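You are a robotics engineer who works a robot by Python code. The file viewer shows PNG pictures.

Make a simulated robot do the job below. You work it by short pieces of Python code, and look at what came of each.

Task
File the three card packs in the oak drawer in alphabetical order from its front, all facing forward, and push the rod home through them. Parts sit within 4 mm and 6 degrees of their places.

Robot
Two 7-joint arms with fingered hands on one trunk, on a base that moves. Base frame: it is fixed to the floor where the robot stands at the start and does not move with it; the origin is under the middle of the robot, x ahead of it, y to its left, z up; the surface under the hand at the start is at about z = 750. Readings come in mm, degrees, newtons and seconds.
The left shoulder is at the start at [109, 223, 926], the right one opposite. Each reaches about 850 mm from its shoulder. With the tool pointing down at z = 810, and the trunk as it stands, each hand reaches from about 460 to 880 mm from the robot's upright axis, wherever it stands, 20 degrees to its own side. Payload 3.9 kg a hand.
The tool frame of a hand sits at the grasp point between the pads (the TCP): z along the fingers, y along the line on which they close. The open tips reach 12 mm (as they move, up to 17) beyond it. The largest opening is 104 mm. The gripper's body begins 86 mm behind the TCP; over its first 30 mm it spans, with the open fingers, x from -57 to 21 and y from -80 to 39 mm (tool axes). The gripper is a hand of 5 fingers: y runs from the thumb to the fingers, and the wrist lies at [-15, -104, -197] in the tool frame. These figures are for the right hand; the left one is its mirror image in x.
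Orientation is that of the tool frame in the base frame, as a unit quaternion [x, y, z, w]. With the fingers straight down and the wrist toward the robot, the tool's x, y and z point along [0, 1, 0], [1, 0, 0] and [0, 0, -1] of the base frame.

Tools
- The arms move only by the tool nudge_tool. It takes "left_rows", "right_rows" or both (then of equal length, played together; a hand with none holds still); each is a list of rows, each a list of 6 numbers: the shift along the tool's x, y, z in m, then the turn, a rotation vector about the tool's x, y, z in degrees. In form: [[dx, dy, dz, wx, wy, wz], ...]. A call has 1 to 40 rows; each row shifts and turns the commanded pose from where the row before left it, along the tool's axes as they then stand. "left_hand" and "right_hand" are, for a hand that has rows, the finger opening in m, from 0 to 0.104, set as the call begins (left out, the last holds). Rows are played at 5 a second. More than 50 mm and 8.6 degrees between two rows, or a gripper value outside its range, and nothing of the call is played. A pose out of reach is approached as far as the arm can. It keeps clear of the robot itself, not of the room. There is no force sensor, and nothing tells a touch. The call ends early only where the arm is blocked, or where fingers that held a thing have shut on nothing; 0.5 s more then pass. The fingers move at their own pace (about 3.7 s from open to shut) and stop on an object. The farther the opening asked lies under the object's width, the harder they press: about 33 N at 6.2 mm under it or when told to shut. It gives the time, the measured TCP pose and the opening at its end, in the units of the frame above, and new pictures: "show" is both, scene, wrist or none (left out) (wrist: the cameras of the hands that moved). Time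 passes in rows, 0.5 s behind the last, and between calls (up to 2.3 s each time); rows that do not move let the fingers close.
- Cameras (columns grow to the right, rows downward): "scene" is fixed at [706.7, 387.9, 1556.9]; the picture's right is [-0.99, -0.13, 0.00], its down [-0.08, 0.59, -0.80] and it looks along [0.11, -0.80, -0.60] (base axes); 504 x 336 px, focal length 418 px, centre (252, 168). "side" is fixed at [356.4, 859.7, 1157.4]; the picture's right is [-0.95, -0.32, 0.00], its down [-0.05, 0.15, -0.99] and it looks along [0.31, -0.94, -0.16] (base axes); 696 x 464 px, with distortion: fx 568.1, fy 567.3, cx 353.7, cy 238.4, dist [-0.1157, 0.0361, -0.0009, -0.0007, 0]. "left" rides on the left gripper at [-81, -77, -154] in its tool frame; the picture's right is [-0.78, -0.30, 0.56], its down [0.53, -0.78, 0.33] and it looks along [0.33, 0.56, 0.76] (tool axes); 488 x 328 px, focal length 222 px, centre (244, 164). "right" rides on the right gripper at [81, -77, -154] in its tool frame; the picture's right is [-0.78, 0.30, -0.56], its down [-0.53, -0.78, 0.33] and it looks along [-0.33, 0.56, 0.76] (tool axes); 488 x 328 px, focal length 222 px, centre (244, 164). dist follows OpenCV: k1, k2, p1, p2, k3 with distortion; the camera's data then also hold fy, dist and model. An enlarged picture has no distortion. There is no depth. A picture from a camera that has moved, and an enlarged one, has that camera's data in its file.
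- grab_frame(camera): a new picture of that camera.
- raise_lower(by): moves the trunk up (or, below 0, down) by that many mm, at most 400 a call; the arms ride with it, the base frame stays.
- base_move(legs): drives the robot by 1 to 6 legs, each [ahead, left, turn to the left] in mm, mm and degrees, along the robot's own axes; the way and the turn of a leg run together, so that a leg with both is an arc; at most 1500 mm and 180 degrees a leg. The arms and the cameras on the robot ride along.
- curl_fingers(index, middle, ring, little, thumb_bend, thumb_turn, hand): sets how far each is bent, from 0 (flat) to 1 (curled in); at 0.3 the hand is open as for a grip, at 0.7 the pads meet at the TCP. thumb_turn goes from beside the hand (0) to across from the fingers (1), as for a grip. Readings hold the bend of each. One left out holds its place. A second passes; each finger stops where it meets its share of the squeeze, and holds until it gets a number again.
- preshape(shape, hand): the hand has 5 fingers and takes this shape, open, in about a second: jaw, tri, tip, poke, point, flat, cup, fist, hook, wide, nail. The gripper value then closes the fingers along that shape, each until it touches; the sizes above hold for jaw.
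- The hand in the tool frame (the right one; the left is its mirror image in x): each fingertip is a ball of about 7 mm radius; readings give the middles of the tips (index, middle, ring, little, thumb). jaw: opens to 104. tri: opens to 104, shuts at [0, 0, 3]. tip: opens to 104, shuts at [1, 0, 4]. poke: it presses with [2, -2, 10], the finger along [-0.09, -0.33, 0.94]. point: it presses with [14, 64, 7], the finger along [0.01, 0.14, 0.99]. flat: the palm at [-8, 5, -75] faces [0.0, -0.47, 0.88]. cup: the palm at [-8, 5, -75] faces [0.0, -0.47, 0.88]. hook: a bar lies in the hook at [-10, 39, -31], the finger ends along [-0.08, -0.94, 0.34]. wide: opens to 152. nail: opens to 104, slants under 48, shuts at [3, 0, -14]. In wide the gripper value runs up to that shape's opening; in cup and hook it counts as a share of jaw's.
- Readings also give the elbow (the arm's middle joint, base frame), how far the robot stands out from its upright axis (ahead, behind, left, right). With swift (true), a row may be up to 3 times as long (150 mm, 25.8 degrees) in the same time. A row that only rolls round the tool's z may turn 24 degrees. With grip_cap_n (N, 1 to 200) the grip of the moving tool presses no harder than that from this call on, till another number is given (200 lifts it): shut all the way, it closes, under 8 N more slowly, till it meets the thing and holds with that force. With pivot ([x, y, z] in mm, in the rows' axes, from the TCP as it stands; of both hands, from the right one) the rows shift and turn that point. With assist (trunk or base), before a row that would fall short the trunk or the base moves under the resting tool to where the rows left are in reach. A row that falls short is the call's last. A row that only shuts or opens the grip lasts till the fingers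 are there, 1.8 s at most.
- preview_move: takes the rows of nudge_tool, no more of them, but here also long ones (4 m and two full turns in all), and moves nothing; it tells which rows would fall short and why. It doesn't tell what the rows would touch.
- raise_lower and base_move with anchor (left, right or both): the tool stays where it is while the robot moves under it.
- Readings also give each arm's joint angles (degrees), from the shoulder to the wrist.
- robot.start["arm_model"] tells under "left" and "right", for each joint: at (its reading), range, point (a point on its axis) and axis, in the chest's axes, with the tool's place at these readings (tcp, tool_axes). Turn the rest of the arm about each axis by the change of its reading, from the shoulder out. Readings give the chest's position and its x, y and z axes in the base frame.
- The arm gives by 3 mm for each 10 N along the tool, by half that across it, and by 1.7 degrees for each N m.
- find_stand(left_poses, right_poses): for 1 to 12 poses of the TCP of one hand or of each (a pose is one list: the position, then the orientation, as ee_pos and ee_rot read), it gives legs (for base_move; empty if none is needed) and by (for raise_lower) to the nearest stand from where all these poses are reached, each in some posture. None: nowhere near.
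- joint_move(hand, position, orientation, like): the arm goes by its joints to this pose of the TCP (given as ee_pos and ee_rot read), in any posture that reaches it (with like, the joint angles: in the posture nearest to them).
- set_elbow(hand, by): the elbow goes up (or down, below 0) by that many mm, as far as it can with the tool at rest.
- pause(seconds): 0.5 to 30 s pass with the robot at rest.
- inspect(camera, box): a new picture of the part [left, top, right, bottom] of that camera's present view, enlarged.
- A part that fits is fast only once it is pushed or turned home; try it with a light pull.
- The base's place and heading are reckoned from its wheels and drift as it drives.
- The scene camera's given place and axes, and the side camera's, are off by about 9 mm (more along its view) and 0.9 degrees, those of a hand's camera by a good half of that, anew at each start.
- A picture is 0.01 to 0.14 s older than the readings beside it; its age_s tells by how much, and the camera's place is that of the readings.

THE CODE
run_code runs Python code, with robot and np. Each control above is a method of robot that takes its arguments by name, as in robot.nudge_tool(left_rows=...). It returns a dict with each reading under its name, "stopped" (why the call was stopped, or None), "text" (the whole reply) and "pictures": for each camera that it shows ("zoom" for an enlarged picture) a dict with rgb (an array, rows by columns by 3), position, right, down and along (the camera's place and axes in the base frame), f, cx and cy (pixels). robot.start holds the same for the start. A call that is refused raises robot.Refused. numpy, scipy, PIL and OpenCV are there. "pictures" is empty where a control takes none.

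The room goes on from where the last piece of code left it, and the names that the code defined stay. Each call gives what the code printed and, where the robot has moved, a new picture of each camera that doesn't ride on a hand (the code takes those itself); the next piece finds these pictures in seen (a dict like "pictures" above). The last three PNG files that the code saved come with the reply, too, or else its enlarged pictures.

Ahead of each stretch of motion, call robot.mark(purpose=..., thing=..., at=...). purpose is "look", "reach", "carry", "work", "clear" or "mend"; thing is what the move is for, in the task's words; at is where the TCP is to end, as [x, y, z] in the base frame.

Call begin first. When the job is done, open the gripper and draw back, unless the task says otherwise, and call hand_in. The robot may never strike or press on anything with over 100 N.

Request:
begin()

```text
The code runs in /workdir/runs/start0.
time: 0.0
left_ee_pos: [534.7, -56.9, 1022.3]
left_ee_rot: [0.708, 0.706, 0.0, -0.001]
left_width: 103.7
left_shape: jaw
left_bend: [0.3, 0.3, 0.3, 0.3, 0.3, 0.97]
left_fingertips: [[-5.9, 57.8, 2.2], [11.1, 59.4, 3.1], [27.7, 60.6, 0.7], [42.7, 57.1, -18.5], [0.3, -59.8, 1.6]]
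left_joint angles: [132.0, 1.2, -59.7, 80.2, 67.5, -115.4, 69.7]
left_elbow: [412.9, 213.0, 1057.5]
right_ee_pos: [382.3, -403.1, 1068.8]
right_ee_rot: [0.706, 0.708, 0.0, 0.0]
right_width: 103.4
right_shape: jaw
right_bend: [0.3, 0.3, 0.3, 0.3, 0.3, 0.97]
right_fingertips: [[5.8, 57.9, 3.6], [-11.0, 59.2, 3.9], [-28.4, 58.9, 0.5], [-42.7, 56.2, -18.7], [-0.2, -58.8, 1.7]]
right_joint angles: [169.3, 75.3, -83.6, 102.2, 102.0, -115.4, 29.8]
right_elbow: [159.1, -536.1, 1016.6]
trunk travel left (down, up): [-72.0, 319.0]
robot x, y, heading: [0.9, -0.1, -0.2]
stands out: [610.0, 452.0, 286.0, 602.0]
chest position: [73.5, -1.0, 939.4]
chest axes: [[0.9356, 0.0008, -0.353], [0.0, 1.0, 0.0022], [0.353, -0.0021, 0.9356]]
at 0 s; pictures: scene, side
```

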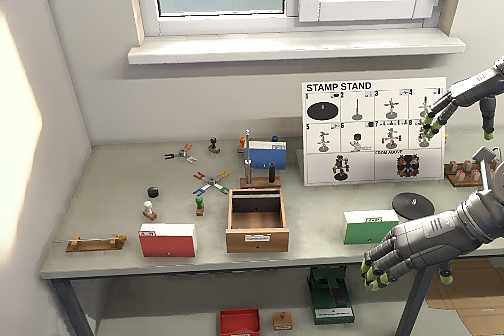

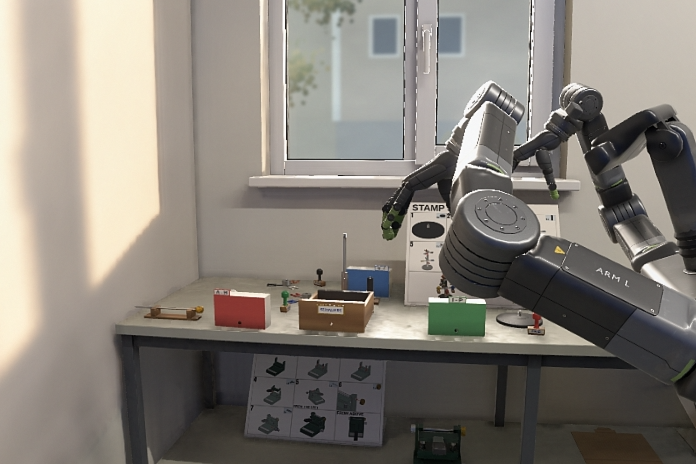

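```python
from PIL import Image
import cv2, json
print({k:(v if k not in ('pictures','text') else None) for k,v in robot.start.items()})
def save(p,name):
    Image.fromarray(p['rgb']).save(name)
def zoom(cam,box,name):
    r=robot.inspect(camera=cam,box=box); p=r['pictures']['zoom']; save(p,name); print(name,{k:v for k,v in p.items() if k!='rgb'},p['rgb'].shape); return p
z1=zoom('scene',[200,160,320,270],'z1.png')
z2=zoom('scene',[50,190,210,290],'z2.png')
z3=zoom('side',[280,240,420,350],'z3.png')
```

```text
{'stopped': None, 'text': None, 'time': 0.0, 'left_ee_pos': [534.7, -56.9, 1022.3], 'left_ee_rot': [0.708, 0.706, 0.0, -0.001], 'left_width': 103.7, 'left_shape': 'jaw', 'left_bend': [0.3, 0.3, 0.3, 0.3, 0.3, 0.97], 'left_fingertips': [[-5.9, 57.8, 2.2], [11.1, 59.4, 3.1], [27.7, 60.6, 0.7], [42.7, 57.1, -18.5], [0.3, -59.8, 1.6]], 'left_joint angles': [132.0, 1.2, -59.7, 80.2, 67.5, -115.4, 69.7], 'left_elbow': [412.9, 213.0, 1057.5], 'right_ee_pos': [382.3, -403.1, 1068.8], 'right_ee_rot': [0.706, 0.708, 0.0, 0.0], 'right_width': 103.4, 'right_shape': 'jaw', 'right_bend': [0.3, 0.3, 0.3, 0.3, 0.3, 0.97], 'right_fingertips': [[5.8, 57.9, 3.6], [-11.0, 59.2, 3.9], [-28.4, 58.9, 0.5], [-42.7, 56.2, -18.7], [-0.2, -58.8, 1.7]], 'right_joint angles': [169.3, 75.3, -83.6, 102.2, 102.0, -115.4, 29.8], 'right_elbow': [159.1, -536.1, 1016.6], 'trunk travel left (down, up)': [-72.0, 319.0], 'robot x, y, heading': [0.9, -0.1, -0.2], 'stands out': [610.0, 452.0, 286.0, 602.0], 'chest position': [73.5, -1.0, 939.4], 'chest axes': [[0.9356, 0.0008, -0.353], [0.0, 1.0, 0.0022], [0.353, -0.0021, 0.9356]], 'pictures': None, 'arm_model': {'left': {'at': [132.04, 1.17, -59.67, 80.2, 67.48, -115.37, 69.7], 'range': [[-66.0, 170.0], [-23.0, 147.0], [-147.0, 147.0], [2.0, 144.0], [-164.0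, 164.0], [-115.0, 115.0], [-172.0, 172.0]], 'point': [[37.6, 155.6, -0.3], [37.6, 225.1, -0.5], [110.4, 227.2, 65.5], [273.8, 214.9, 227.2], [270.5, 136.4, 287.2], [230.3, -37.5, 389.3], [276.8, -37.7, 359.9]], 'axis': [[-0.0008, -1.0, 0.0021], [-0.6716, 0.0021, 0.741], [-0.7408, -0.0213, -0.6714], [0.5869, -0.5066, -0.6315], [0.1959, 0.8457, -0.4964], [-0.5009, -0.3489, -0.7921], [-0.8457, 0.0025, 0.5337]], 'slides': [False, False, False, False, False, False, False], 'tcp': [397.8, -53.2, 241.8], 'tool_axes': [[0.001, 1.0, -0.0031], [0.9352, 0.0002, 0.3542], [0.3542, -0.0033, -0.9351]]}, 'right': {'at': [169.26, 75.31, -83.64, 102.24, 102.03, -115.38, 29.83], 'range': [[-66.0, 170.0], [-23.0, 147.0], [-147.0, 147.0], [2.0, 144.0], [-164.0, 164.0], [-115.0, 115.0], [-172.0, 172.0]], 'point': [[37.3, -151.5, 0.3], [37.3, -221.0, 0.5], [41.8, -316.0, 25.2], [53.7, -532.6, 102.1], [60.3, -506.6, 197.2], [72.0, -413.4, 380.1], [118.5, -413.6, 350.7]], 'axis': [[-0.0008, -1.0, 0.0021], [0.983, -0.0012, -0.1838], [0.0458, -0.9668, 0.2512], [-0.9966, -0.0272, 0.0773], [0.0567, 0.4531, 0.8897], [0.2656, -0.8658, 0.424], [0.8453, -0.0024, -0.5343]], 'slides': [False, False, False, False, False, False, False], 'tcp': [239.4, -399.1, 232.4], 'tool_axes': [[0.0002, 1.0, -0.0041], [0.9354, 0.0012, 0.3535], [0.3535, -0.004, -0.9354]]}}}
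z1.png {'position': array([ 706.7,  387.9, 1556.9]), 'right': array([-0.991 , -0.1341,  0.    ]), 'down': array([-0.0799,  0.5909, -0.8028]), 'along': array([ 0.1076, -0.7956, -0.5962]), 'f': 1278.1, 'cx': 227.6, 'cy': 24.4, 'age_s': 0.027} (336, 504, 3)
z2.png {'position': array([ 706.7,  387.9, 1556.9]), 'right': array([-0.991 , -0.1341,  0.    ]), 'down': array([-0.0799,  0.5909, -0.8028]), 'along': array([ 0.1076, -0.7956, -0.5962]), 'f': 1318.0, 'cx': 636.3, 'cy': -58.8, 'age_s': 0.027} (336, 504, 3)
z3.png {'position': array([ 356.4,  859.7, 1157.4]), 'right': array([-0.9483, -0.3175,  0.    ]), 'down': array([-0.0502,  0.15  , -0.9874]), 'along': array([ 0.3135, -0.9363, -0.1582]), 'f': 2354.7, 'cx': 363.3, 'cy': -6.7, 'age_s': 0.028} (460, 696, 3)
at 0 s; pictures: z1.png, z2.png, z3.png
```

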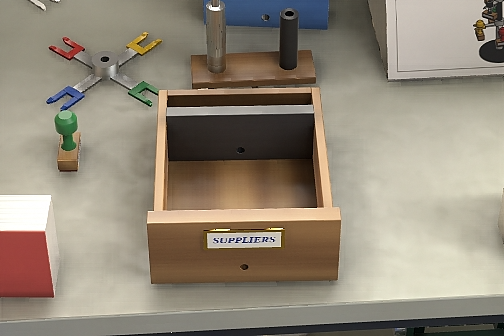

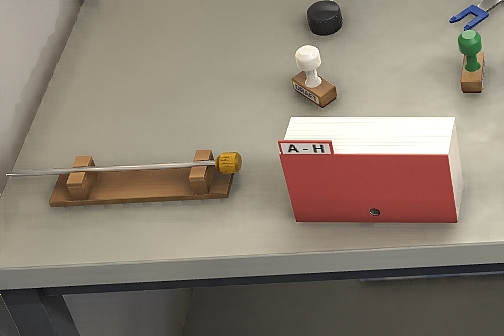

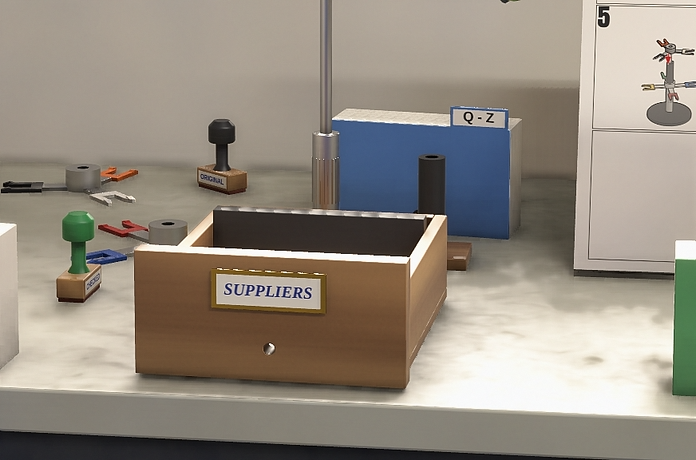

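```python
z4=zoom('scene',[330,180,450,260],'z4.png')
z5=zoom('scene',[220,120,310,195],'z5.png')
z6=zoom('side',[410,270,560,350],'z6.png')
```

```text
z4.png {'position': array([ 706.7,  387.9, 1556.9]), 'right': array([-0.991 , -0.1341,  0.    ]), 'down': array([-0.0799,  0.5909, -0.8028]), 'along': array([ 0.1076, -0.7956, -0.5962]), 'f': 1757.4, 'cx': -327.6, 'cy': -50.4, 'age_s': 0.027} (336, 504, 3)
z5.png {'position': array([ 706.7,  387.9, 1556.9]), 'right': array([-0.991 , -0.1341,  0.    ]), 'down': array([-0.0799,  0.5909, -0.8028]), 'along': array([ 0.1076, -0.7956, -0.5962]), 'f': 1874.6, 'cx': 193.8, 'cy': 215.0, 'age_s': 0.027} (336, 504, 3)
z6.png {'position': array([ 356.4,  859.7, 1157.4]), 'right': array([-0.9483, -0.3175,  0.    ]), 'down': array([-0.0502,  0.15  , -0.9874]), 'along': array([ 0.3135, -0.9363, -0.1582]), 'f': 2564.4, 'cx': -254.8, 'cy': -99.5, 'age_s': 0.028} (460, 696, 3)
at 0 s; pictures: z4.png, z5.png, z6.png
```

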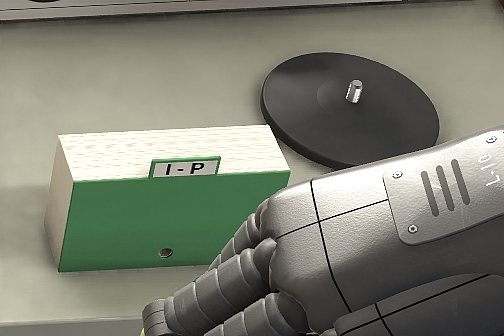

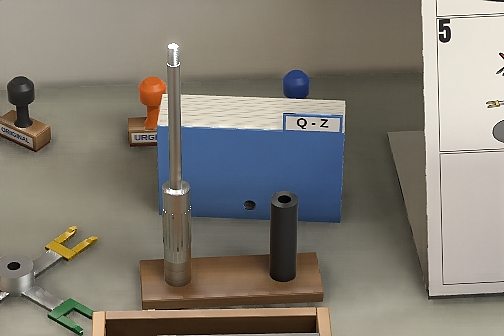

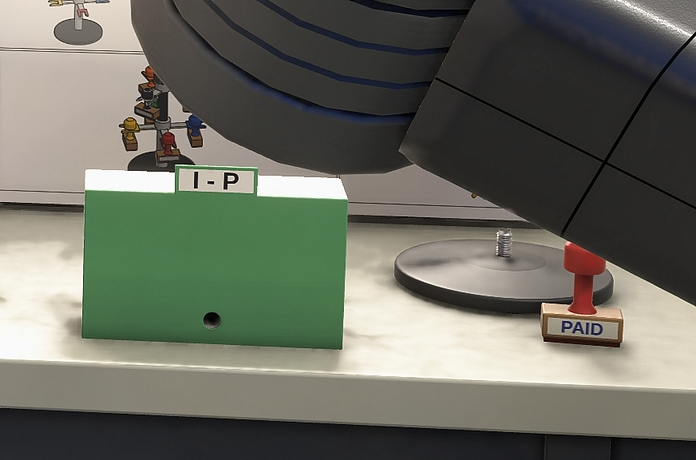

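```python
for c in ['left','right']:
    r=robot.grab_frame(camera=c); p=r['pictures'][c]; 
    Image.fromarray(p['rgb']).resize((976,656),Image.LANCZOS).save(c+'.png'); print({k:v for k,v in p.items() if k!='rgb'})
    globals()['p0'+c]=p
z7=zoom('side',[120,270,280,345],'z7.png')
```

```text
{'position': array([ 456.1, -137.2, 1176.5]), 'right': array([-0.2977, -0.7756, -0.5566]), 'down': array([-0.7777,  0.5352, -0.3298]), 'along': array([ 0.5536,  0.3347, -0.7625]), 'f': 222.4, 'cx': 244.0, 'cy': 164.0, 'age_s': 0.042}
{'position': array([ 306.5, -322.9, 1223.9]), 'right': array([ 0.2968, -0.7754,  0.5573]), 'down': array([-0.7763, -0.5358, -0.3321]), 'along': array([ 0.5561, -0.334 , -0.761 ]), 'f': 222.4, 'cx': 244.0, 'cy': 164.0, 'age_s': 0.018}
z7.png {'position': array([ 356.4,  859.7, 1157.4]), 'right': array([-0.9483, -0.3175,  0.    ]), 'down': array([-0.0502,  0.15  , -0.9874]), 'along': array([ 0.3135, -0.9363, -0.1582]), 'f': 2393.1, 'cx': 1006.9, 'cy': -67.2, 'age_s': 0.028} (460, 696, 3)
at 0 s; pictures: left.png, right.png, z7.png
```

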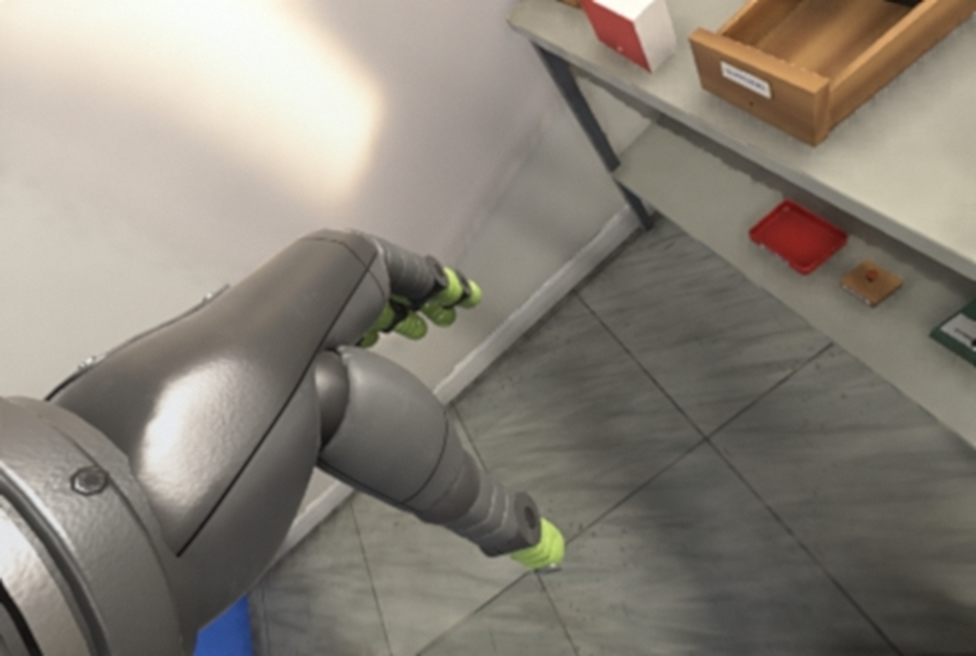

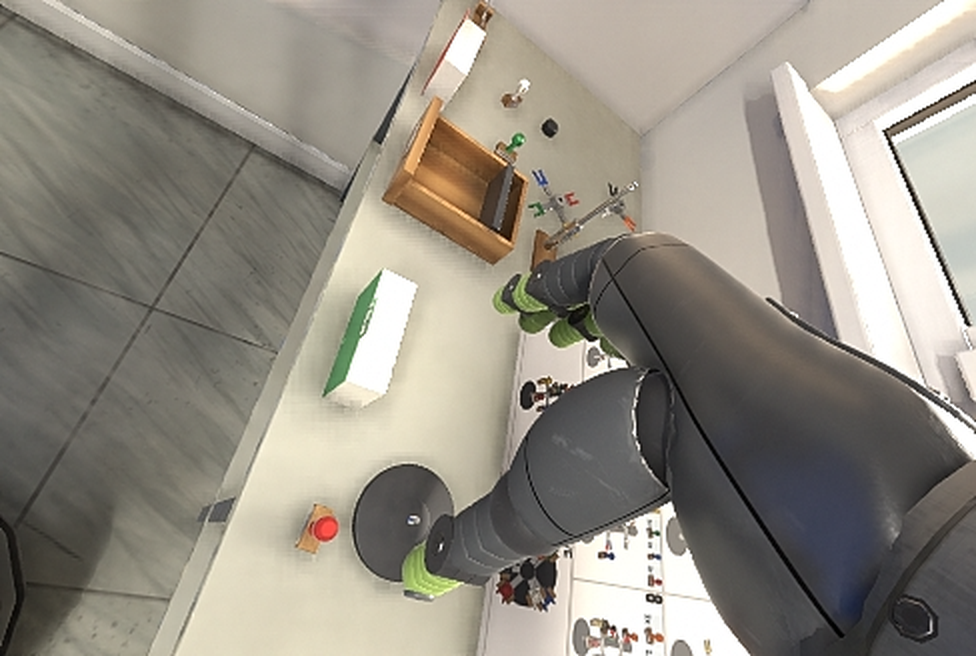

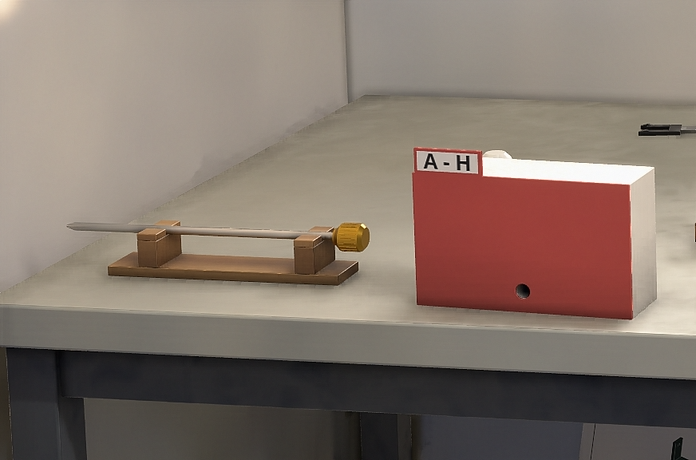

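```python
def ray(p,u,v):
    d=np.array(p['along'])+np.array(p['right'])*(u-p['cx'])/p['f']+np.array(p['down'])*(v-p['cy'])/p['f']
    return np.array(p['position'],float),d/np.linalg.norm(d)
def tri(*obs):
    A=np.zeros((3,3));b=np.zeros(3)
    R=[ray(*o) for o in obs]
    for o,d in R:
        M=np.eye(3)-np.outer(d,d);A+=M;b+=M@o
    x=np.linalg.solve(A,b)
    return x.round(1),[round(float(np.linalg.norm(np.cross(x-o,d))),1) for o,d in R]
def onz(p,u,v,z):
    o,d=ray(p,u,v);return (o+d*(z-o[2])/d[2]).round(1)
print('hole',tri((z1,244,267),(z3,268,348)))
print('dr FL top',tri((z1,147,222),(z3,134,251)))
print('dr FR top',tri((z1,340,219),(z3,409,263)))
print('dr FL bot',tri((z1,151,283),(z3,136,373)))
print('dr FR bot',tri((z1,337,279),(z3,406,388)))
print('dr BR top',tri((z1,320,88),(z3,447,215)))
print('red hole',tri((z2,375,212),(z7,522,291)))
print('red BL',tri((z2,296,221),(z7,417,304)))
print('red BR',tri((z2,457,222),(z7,632,319)))
print('red TR',tri((z2,454,155),(z7,630,184)))
print('red TRb',tri((z2,456,118),(z7,655,167)))
print('rod tip',tri((z2,6,175),(z7,67,226)))
print('knob',tri((z2,229,162),(z7,352,237)))
print('green hole',tri((z4,166,253),(z6,211,320)))
print('green TL',tri((z4,73,181),(z6,84,190)))
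print('green TR',tri((z4,290,171),(z6,347,200)))
print('green BL',tri((z4,58,271),(z6,83,338)))
print('blue TR',tri((z5,344,134),(z3,510,128)))
print('blue BR',tri((z5,340,222),(z3,509,239)))
print('post top',tri((z5,174,44),(seen['side'] if 'seen' in globals() and seen else robot.start['pictures']['side'],345,233)))
```

```text
hole (array([ 802. , -337.9,  754.7]), [12.0, 12.0])
dr FL top (array([ 880.2, -329.8,  805.6]), [11.3, 11.3])
dr FR top (array([ 724.8, -352.6,  807.2]), [11.1, 11.1])
dr FL bot (array([ 879.4, -328.6,  734.2]), [11.5, 11.5])
dr FR bot (array([ 724.7, -352. ,  735.7]), [12.4, 12.4])
dr BR top (array([ 756.3, -540. ,  787.2]), [13.1, 13.1])
red hole (array([1021.9, -296.1,  744.7]), [10.7, 10.7])
red BL (array([1087.3, -289.6,  731.8]), [10.0, 10.0])
red BR (array([ 957.3, -304.7,  732.7]), [10.8, 10.8])
red TR (array([ 953.6, -301.9,  812.3]), [12.1, 12.1])
red TRb (array([ 961.5, -344.9,  810.3]), [10.7, 10.7])
rod tip (array([1329. , -287.5,  755.1]), [8.0, 8.0])
knob (array([1153.3, -324.8,  755.3]), [9.4, 9.4])
green hole (array([ 517.5, -405.9,  748.3]), [14.5, 14.5])
green TL (array([ 582.6, -394.9,  812.8]), [13.5, 13.5])
green TR (array([ 454. , -419.4,  813.7]), [14.4, 14.4])
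green BL (array([ 581.4, -395.8,  734.3]), [13.6, 13.6])
blue TR (array([ 759.9, -707.1,  809.1]), [13.4, 13.4])
blue BR (array([ 760. , -711. ,  728.3]), [14.3, 14.3])
post top (array([ 867. , -623.5,  926. ]), [11.9, 11.9])
at 0 s; pictures: none, as the robot has not moved
```

```python
from scipy.spatial.transform import Rotation as Rot
from PIL import ImageDraw
S0=robot.start
def proj(p,X):
    d=np.array(X,float)-np.array(p['position']);z=d@np.array(p['along'])
    return np.array([p['cx']+p['f']*(d@np.array(p['right']))/z,p['cy']+p['f']*(d@np.array(p['down']))/z])
def tips(r,h):
    R=Rot.from_quat(r[h+'_ee_rot']).as_matrix();return np.array(r[h+'_ee_pos'])+np.array(r[h+'_fingertips'])@R.T
def Z(cam,box):
    p=robot.inspect(camera=cam,box=box)['pictures']['zoom'];p['cam']=cam;return p
def view(p,name=None,s=2,pts=(),lines=(),grid=50):
    im=Image.fromarray(p['rgb']);im=im.resize((int(im.width*s),int(im.height*s)),Image.BICUBIC);d=ImageDraw.Draw(im)
    if grid:
        for x in range(0,p['rgb'].shape[1],grid):
            d.line([(x*s,0),(x*s,8)],fill=(255,255,0));d.text((x*s+2,8),str(x),fill=(255,0,255))
        for y in range(0,p['rgb'].shape[0],grid):
            d.line([(0,y*s),(8,y*s)],fill=(255,255,0));d.text((10,y*s),str(y),fill=(255,0,255))
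    for q in pts:
        x,y=q[0]*s,q[1]*s;d.line([(x-5,y),(x+5,y)],fill=(255,0,0));d.line([(x,y-5),(x,y+5)],fill=(255,0,0))
    for a,b in lines:
        d.line([(a[0]*s,a[1]*s),(b[0]*s,b[1]*s)],fill=(0,255,255))
    if name: im.save(name)
    return im
def mont(ims,name,cols=2):
    w=max(i.width for i in ims);h=max(i.height for i in ims);rows=-(-len(ims)//cols)
    M=Image.new('RGB',(w*cols,h*rows))
    for k,i in enumerate(ims):M.paste(i,((k%cols)*w,(k//cols)*h))
    M.save(name)
hLs=Z('scene',[350,235,464,311]);hRs=Z('scene',[405,95,504,161]);hLd=Z('side',[360,190,476,267]);hRd=Z('side',[470,140,586,217])
mont([view(hLs,pts=[proj(hLs,t) for t in tips(S0,'left')]),view(hRs,pts=[proj(hRs,t) for t in tips(S0,'right')])],'a.png',1)
mont([view(hLd,s=1.5,pts=[proj(hLd,t) for t in tips(S0,'left')]),view(hRd,s=1.5,pts=[proj(hRd,t) for t in tips(S0,'right')])],'b.png',1)
for p in (hLs,hRs,hLd,hRd):print(p['f'],p['cx'],p['cy'])
```

```text
1849.9 -433.3 -296.2
2130.2 -778.9 371.6
3364.7 -35.2 288.6
3273.0 -673.8 581.8
at 0 s; pictures: a.png, b.png
```

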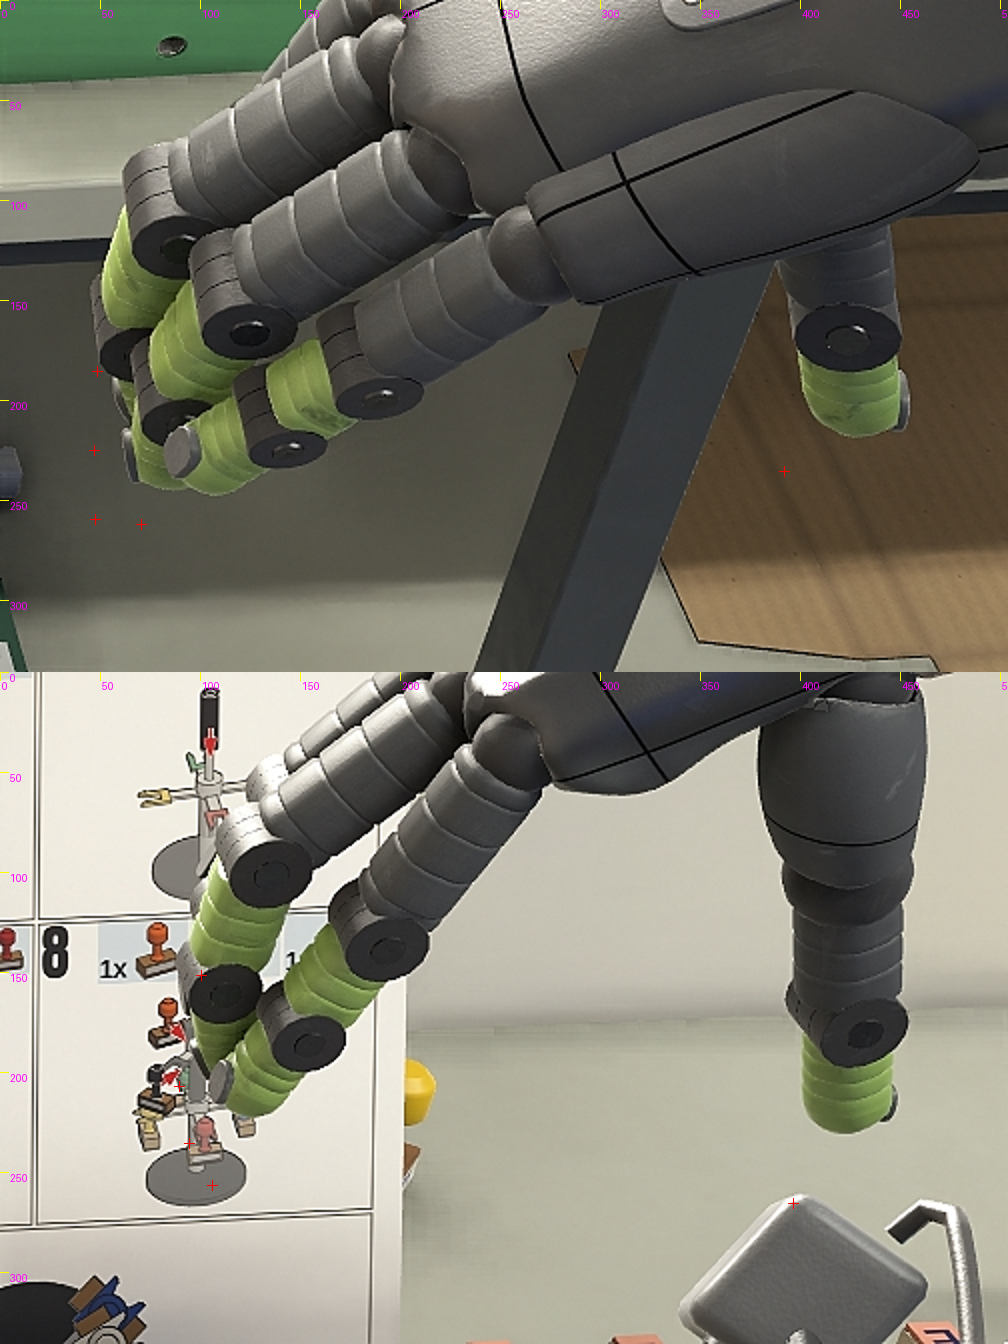

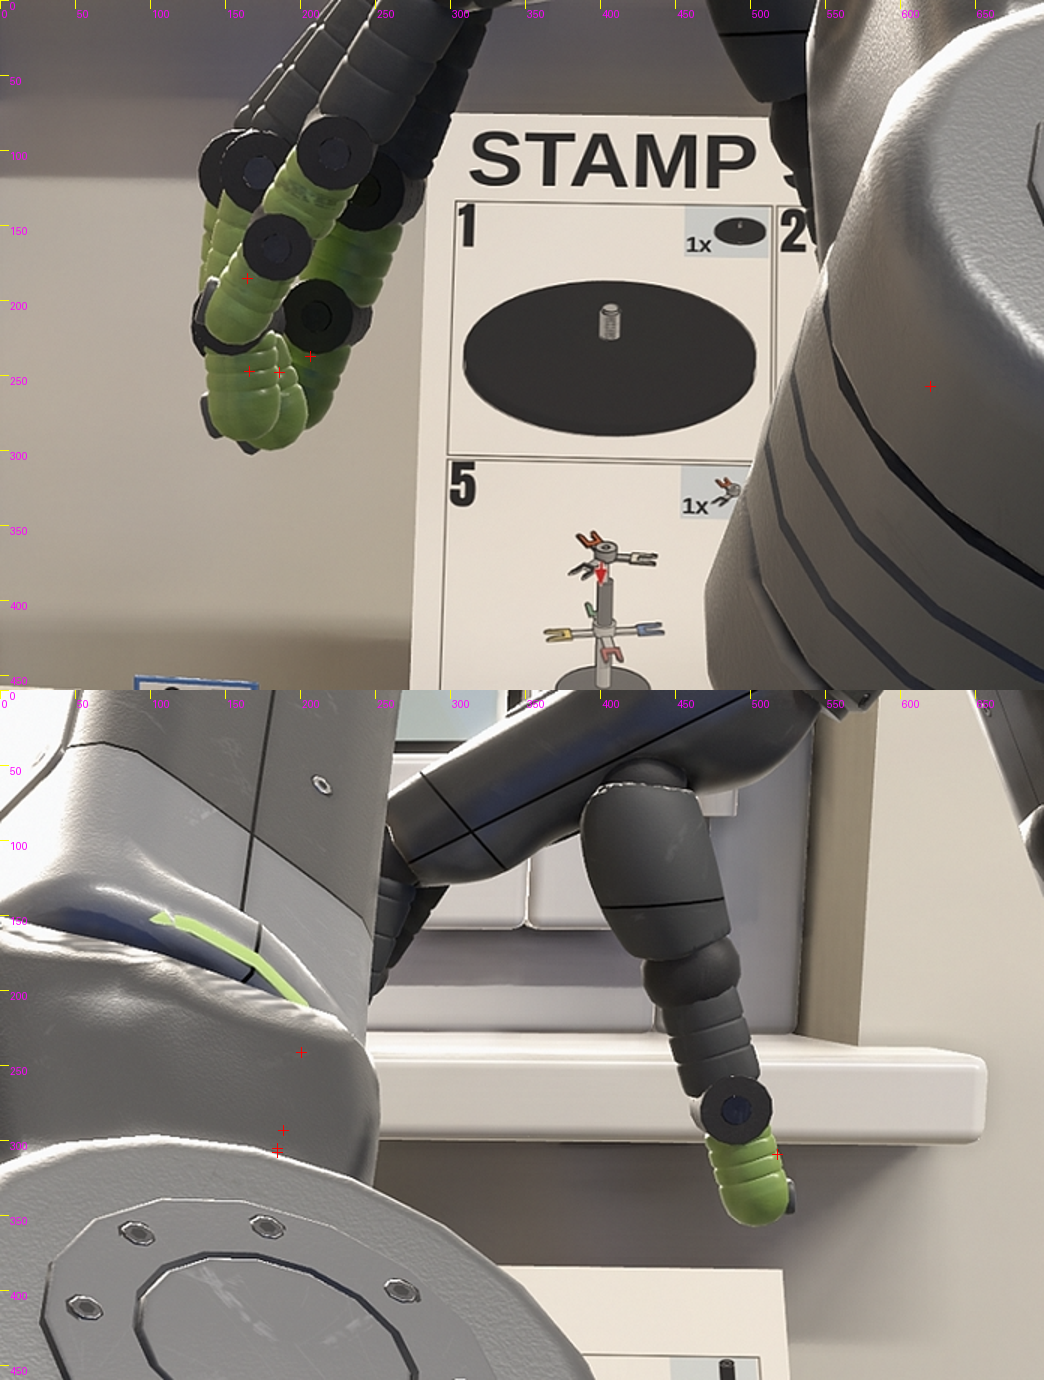

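```python
dS=Z('scene',[206,184,311,254]); dD=Z('side',[280,262,396,339])
dR=Z('right',[170,45,305,135]); dL=Z('left',[335,0,455,80])
view(dS,'a.png',s=2.5);view(dD,'b.png',s=2);mont([view(dR),view(dL)],'c.png',1)
```

```text
at 0 s; pictures: a.png, b.png, c.png
```

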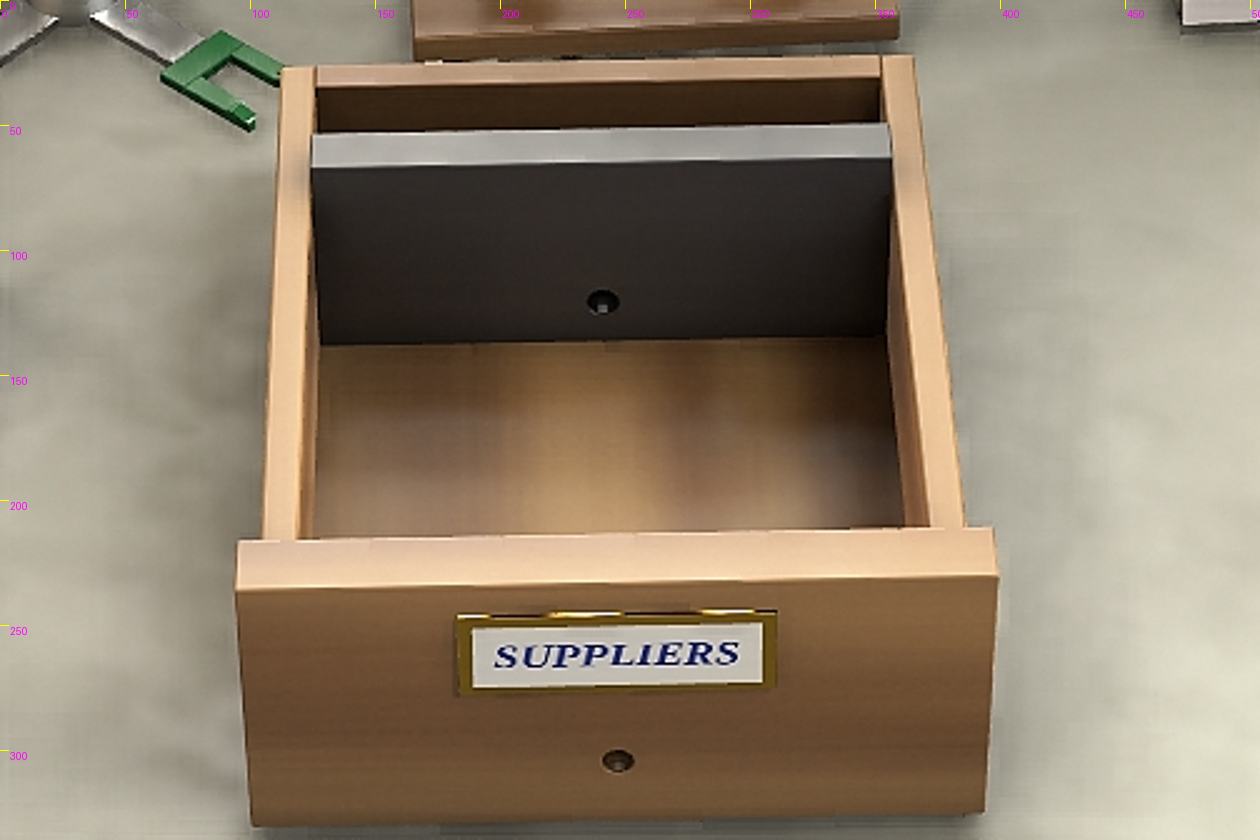

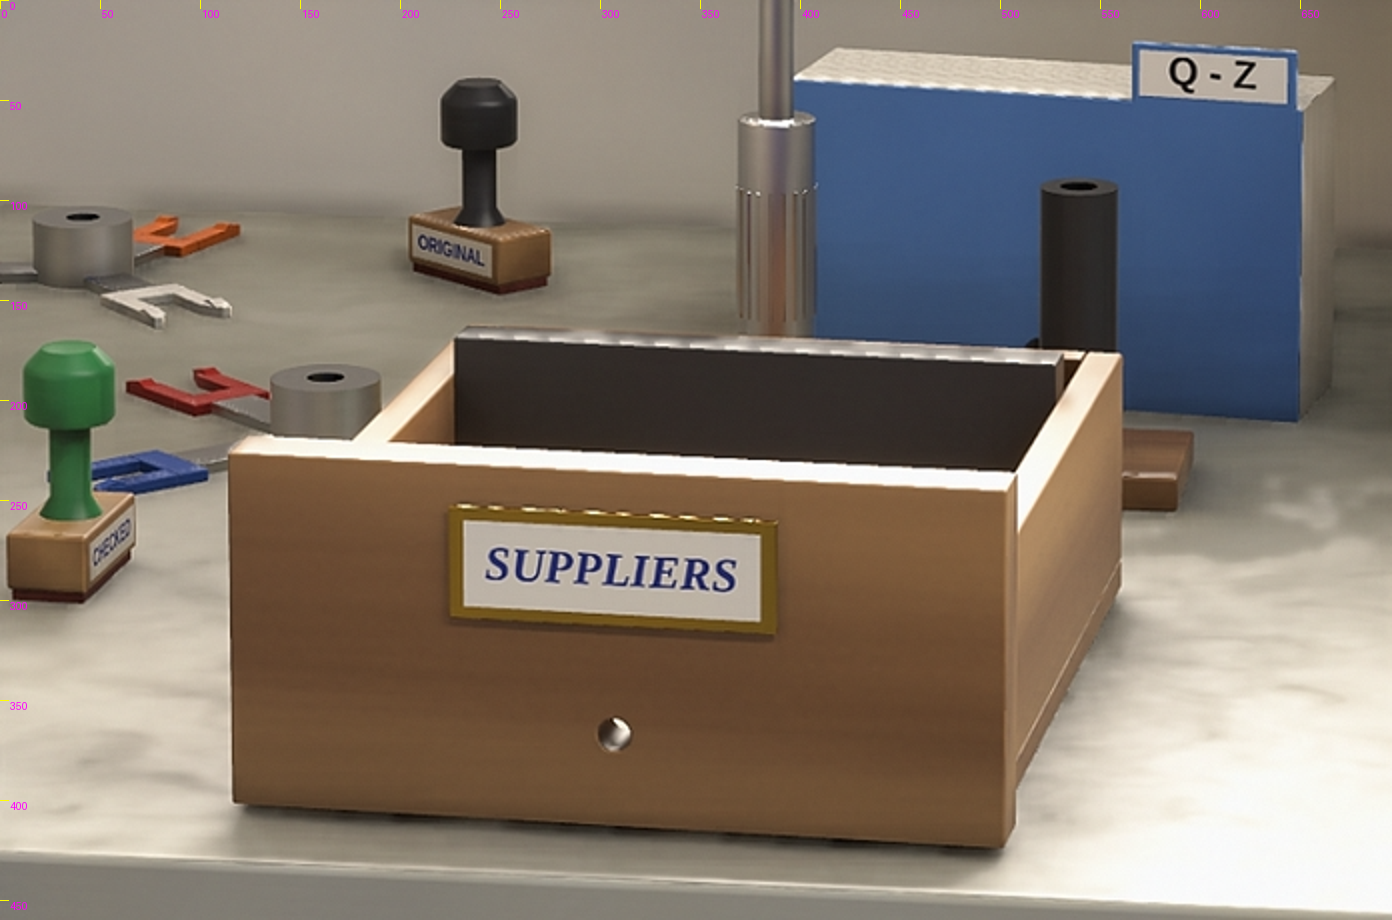

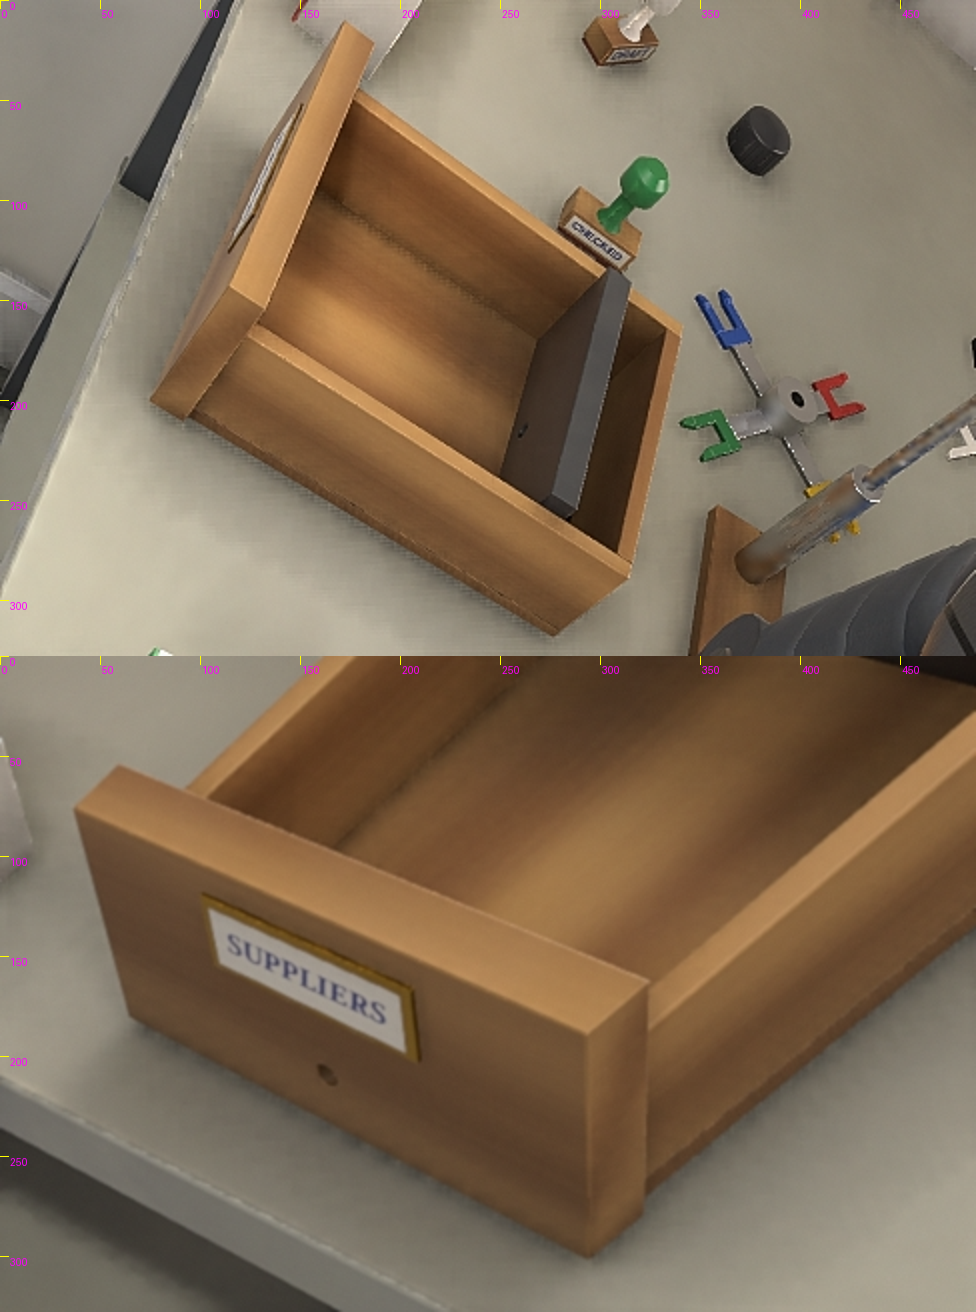

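```python
rS=Z('scene',[125,210,209,266]); rD=Z('side',[185,272,301,349]); rL=Z('left',[268,0,350,55]); rR=Z('right',[190,0,272,55])
oS=Z('scene',[48,218,132,274]); oD=Z('side',[105,278,221,355])
mont([view(rS),view(oS)],'a.png',1);mont([view(rD,s=1.5),view(oD,s=1.5)],'b.png',1);mont([view(rL),view(rR)],'c.png',1)
```

```text
at 0 s; pictures: a.png, b.png, c.png
```

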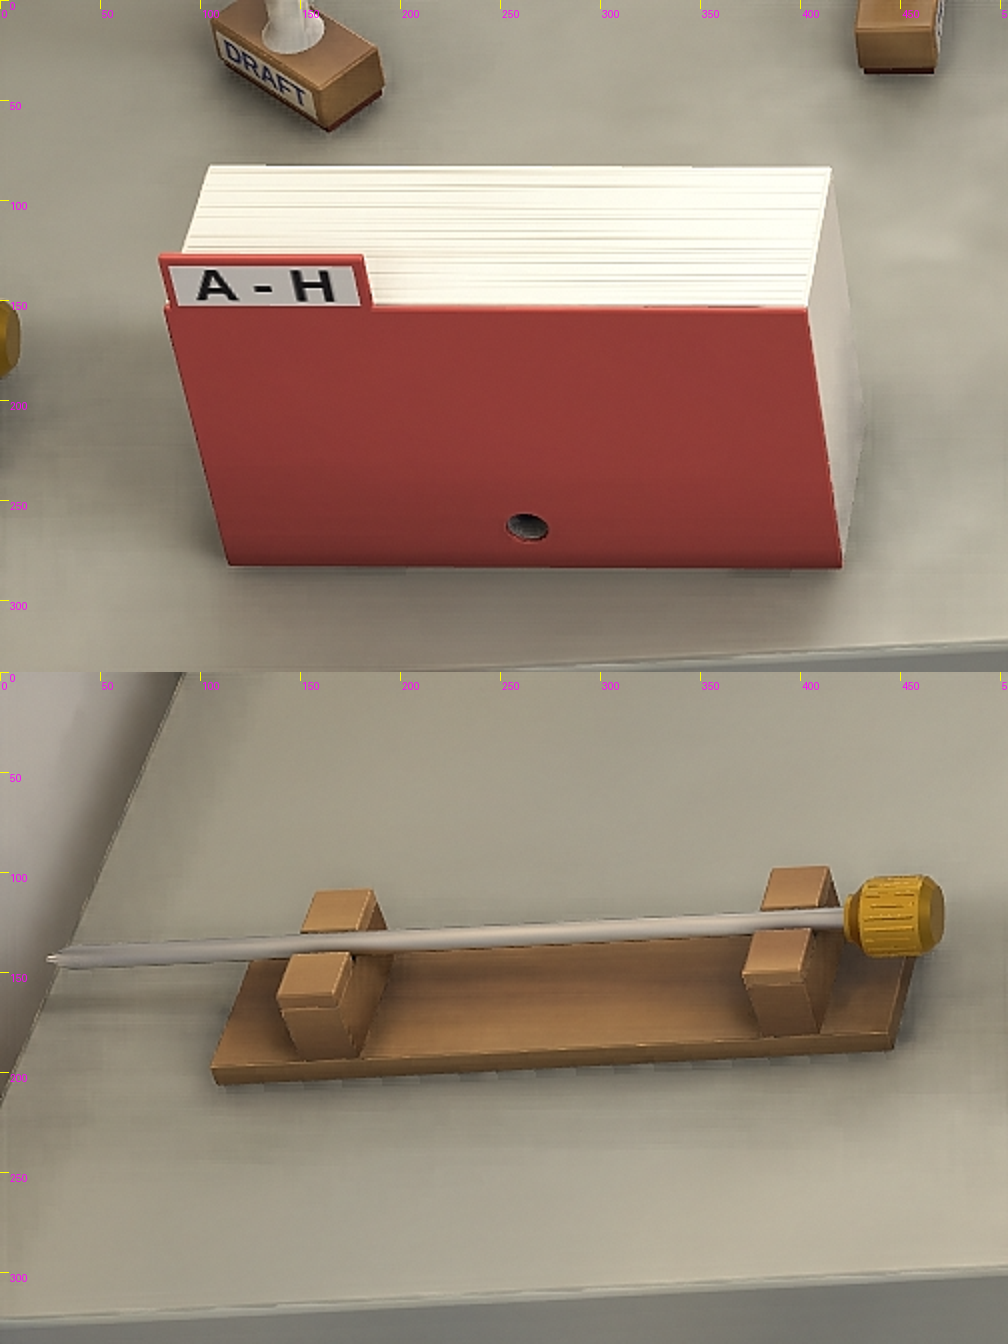

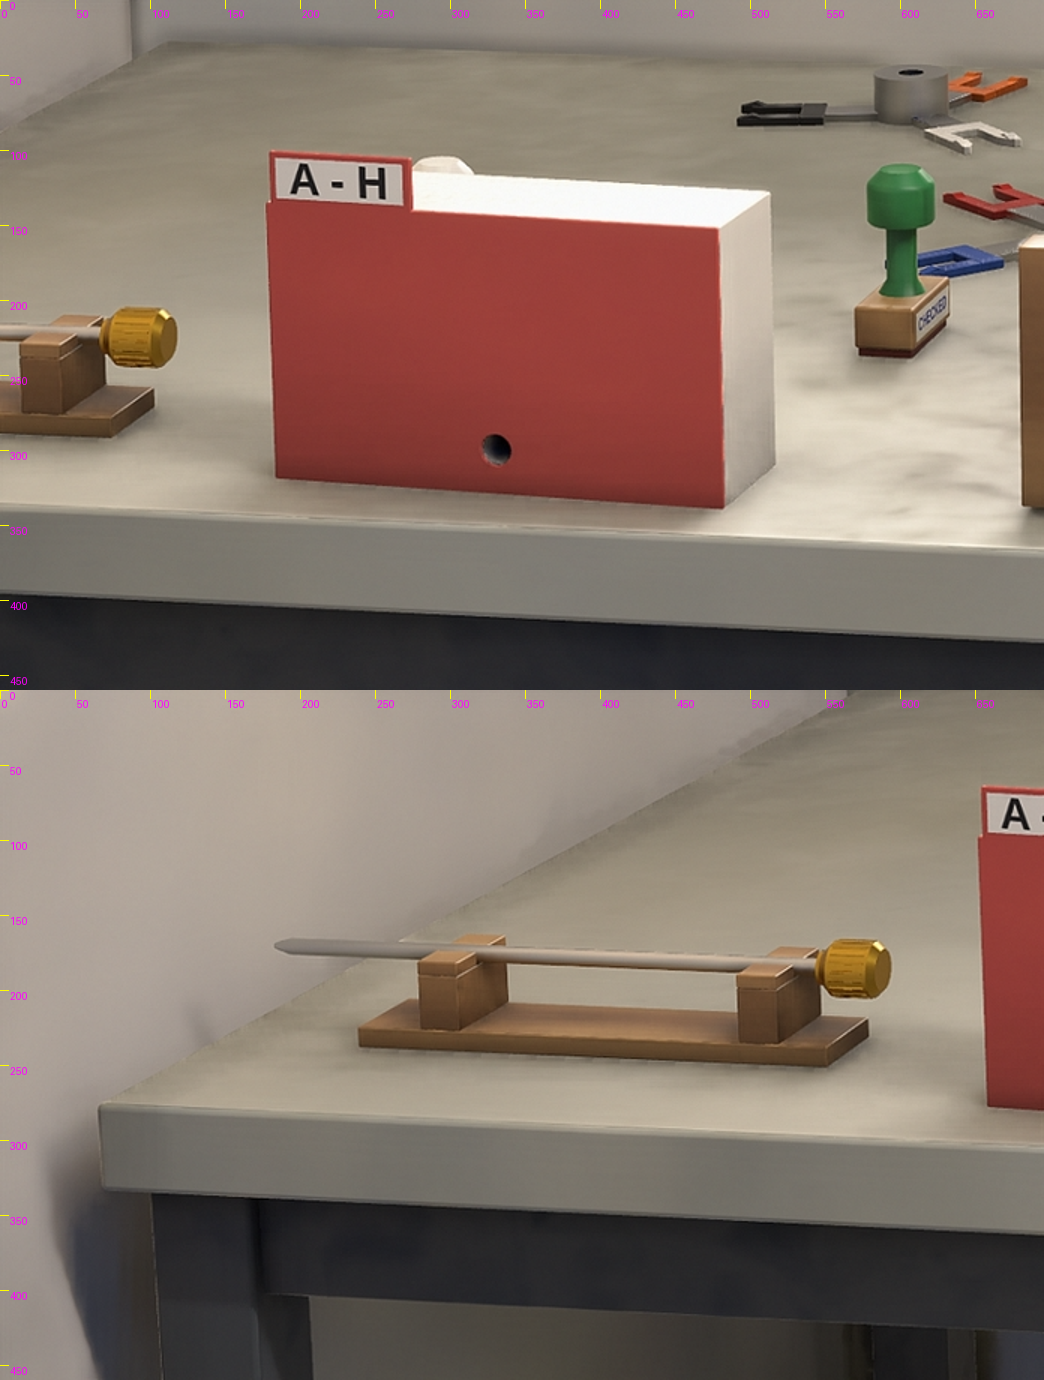

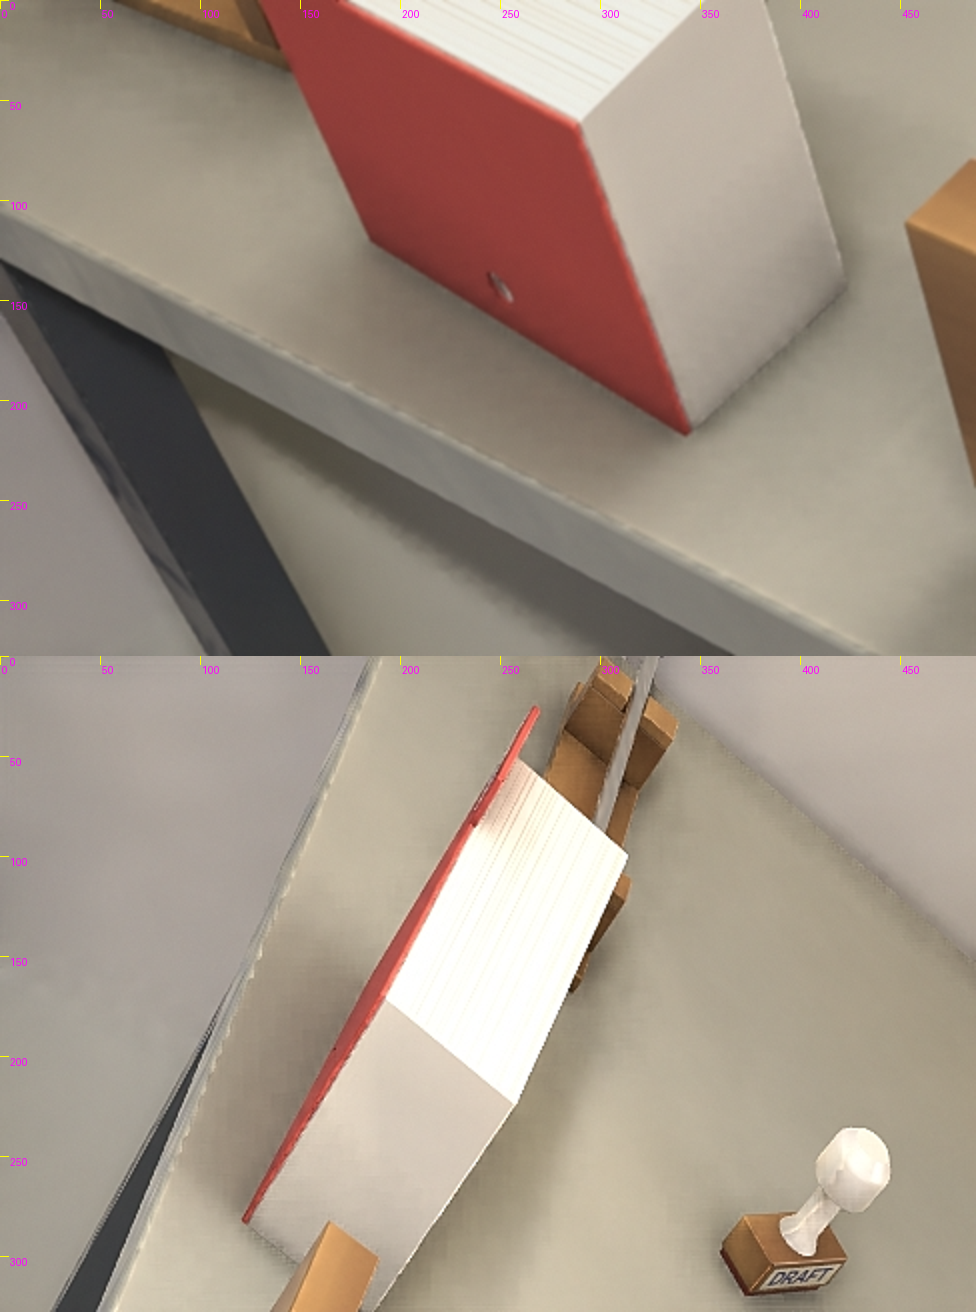

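```python
gS=Z('scene',[330,198,414,254]); gD=Z('side',[410,280,526,357]); gR=Z('right',[125,128,245,208])
bS=Z('scene',[218,122,314,186]); tR=Z('right',[230,110,330,180]); tD=Z('side',[300,222,416,299])
mont([view(gS),view(bS)],'a.png',1);mont([view(gD,s=1.5),view(tD,s=1.5)],'b.png',1);mont([view(gR),view(tR)],'c.png',1)
```

```text
at 0 s; pictures: a.png, b.png, c.png
```

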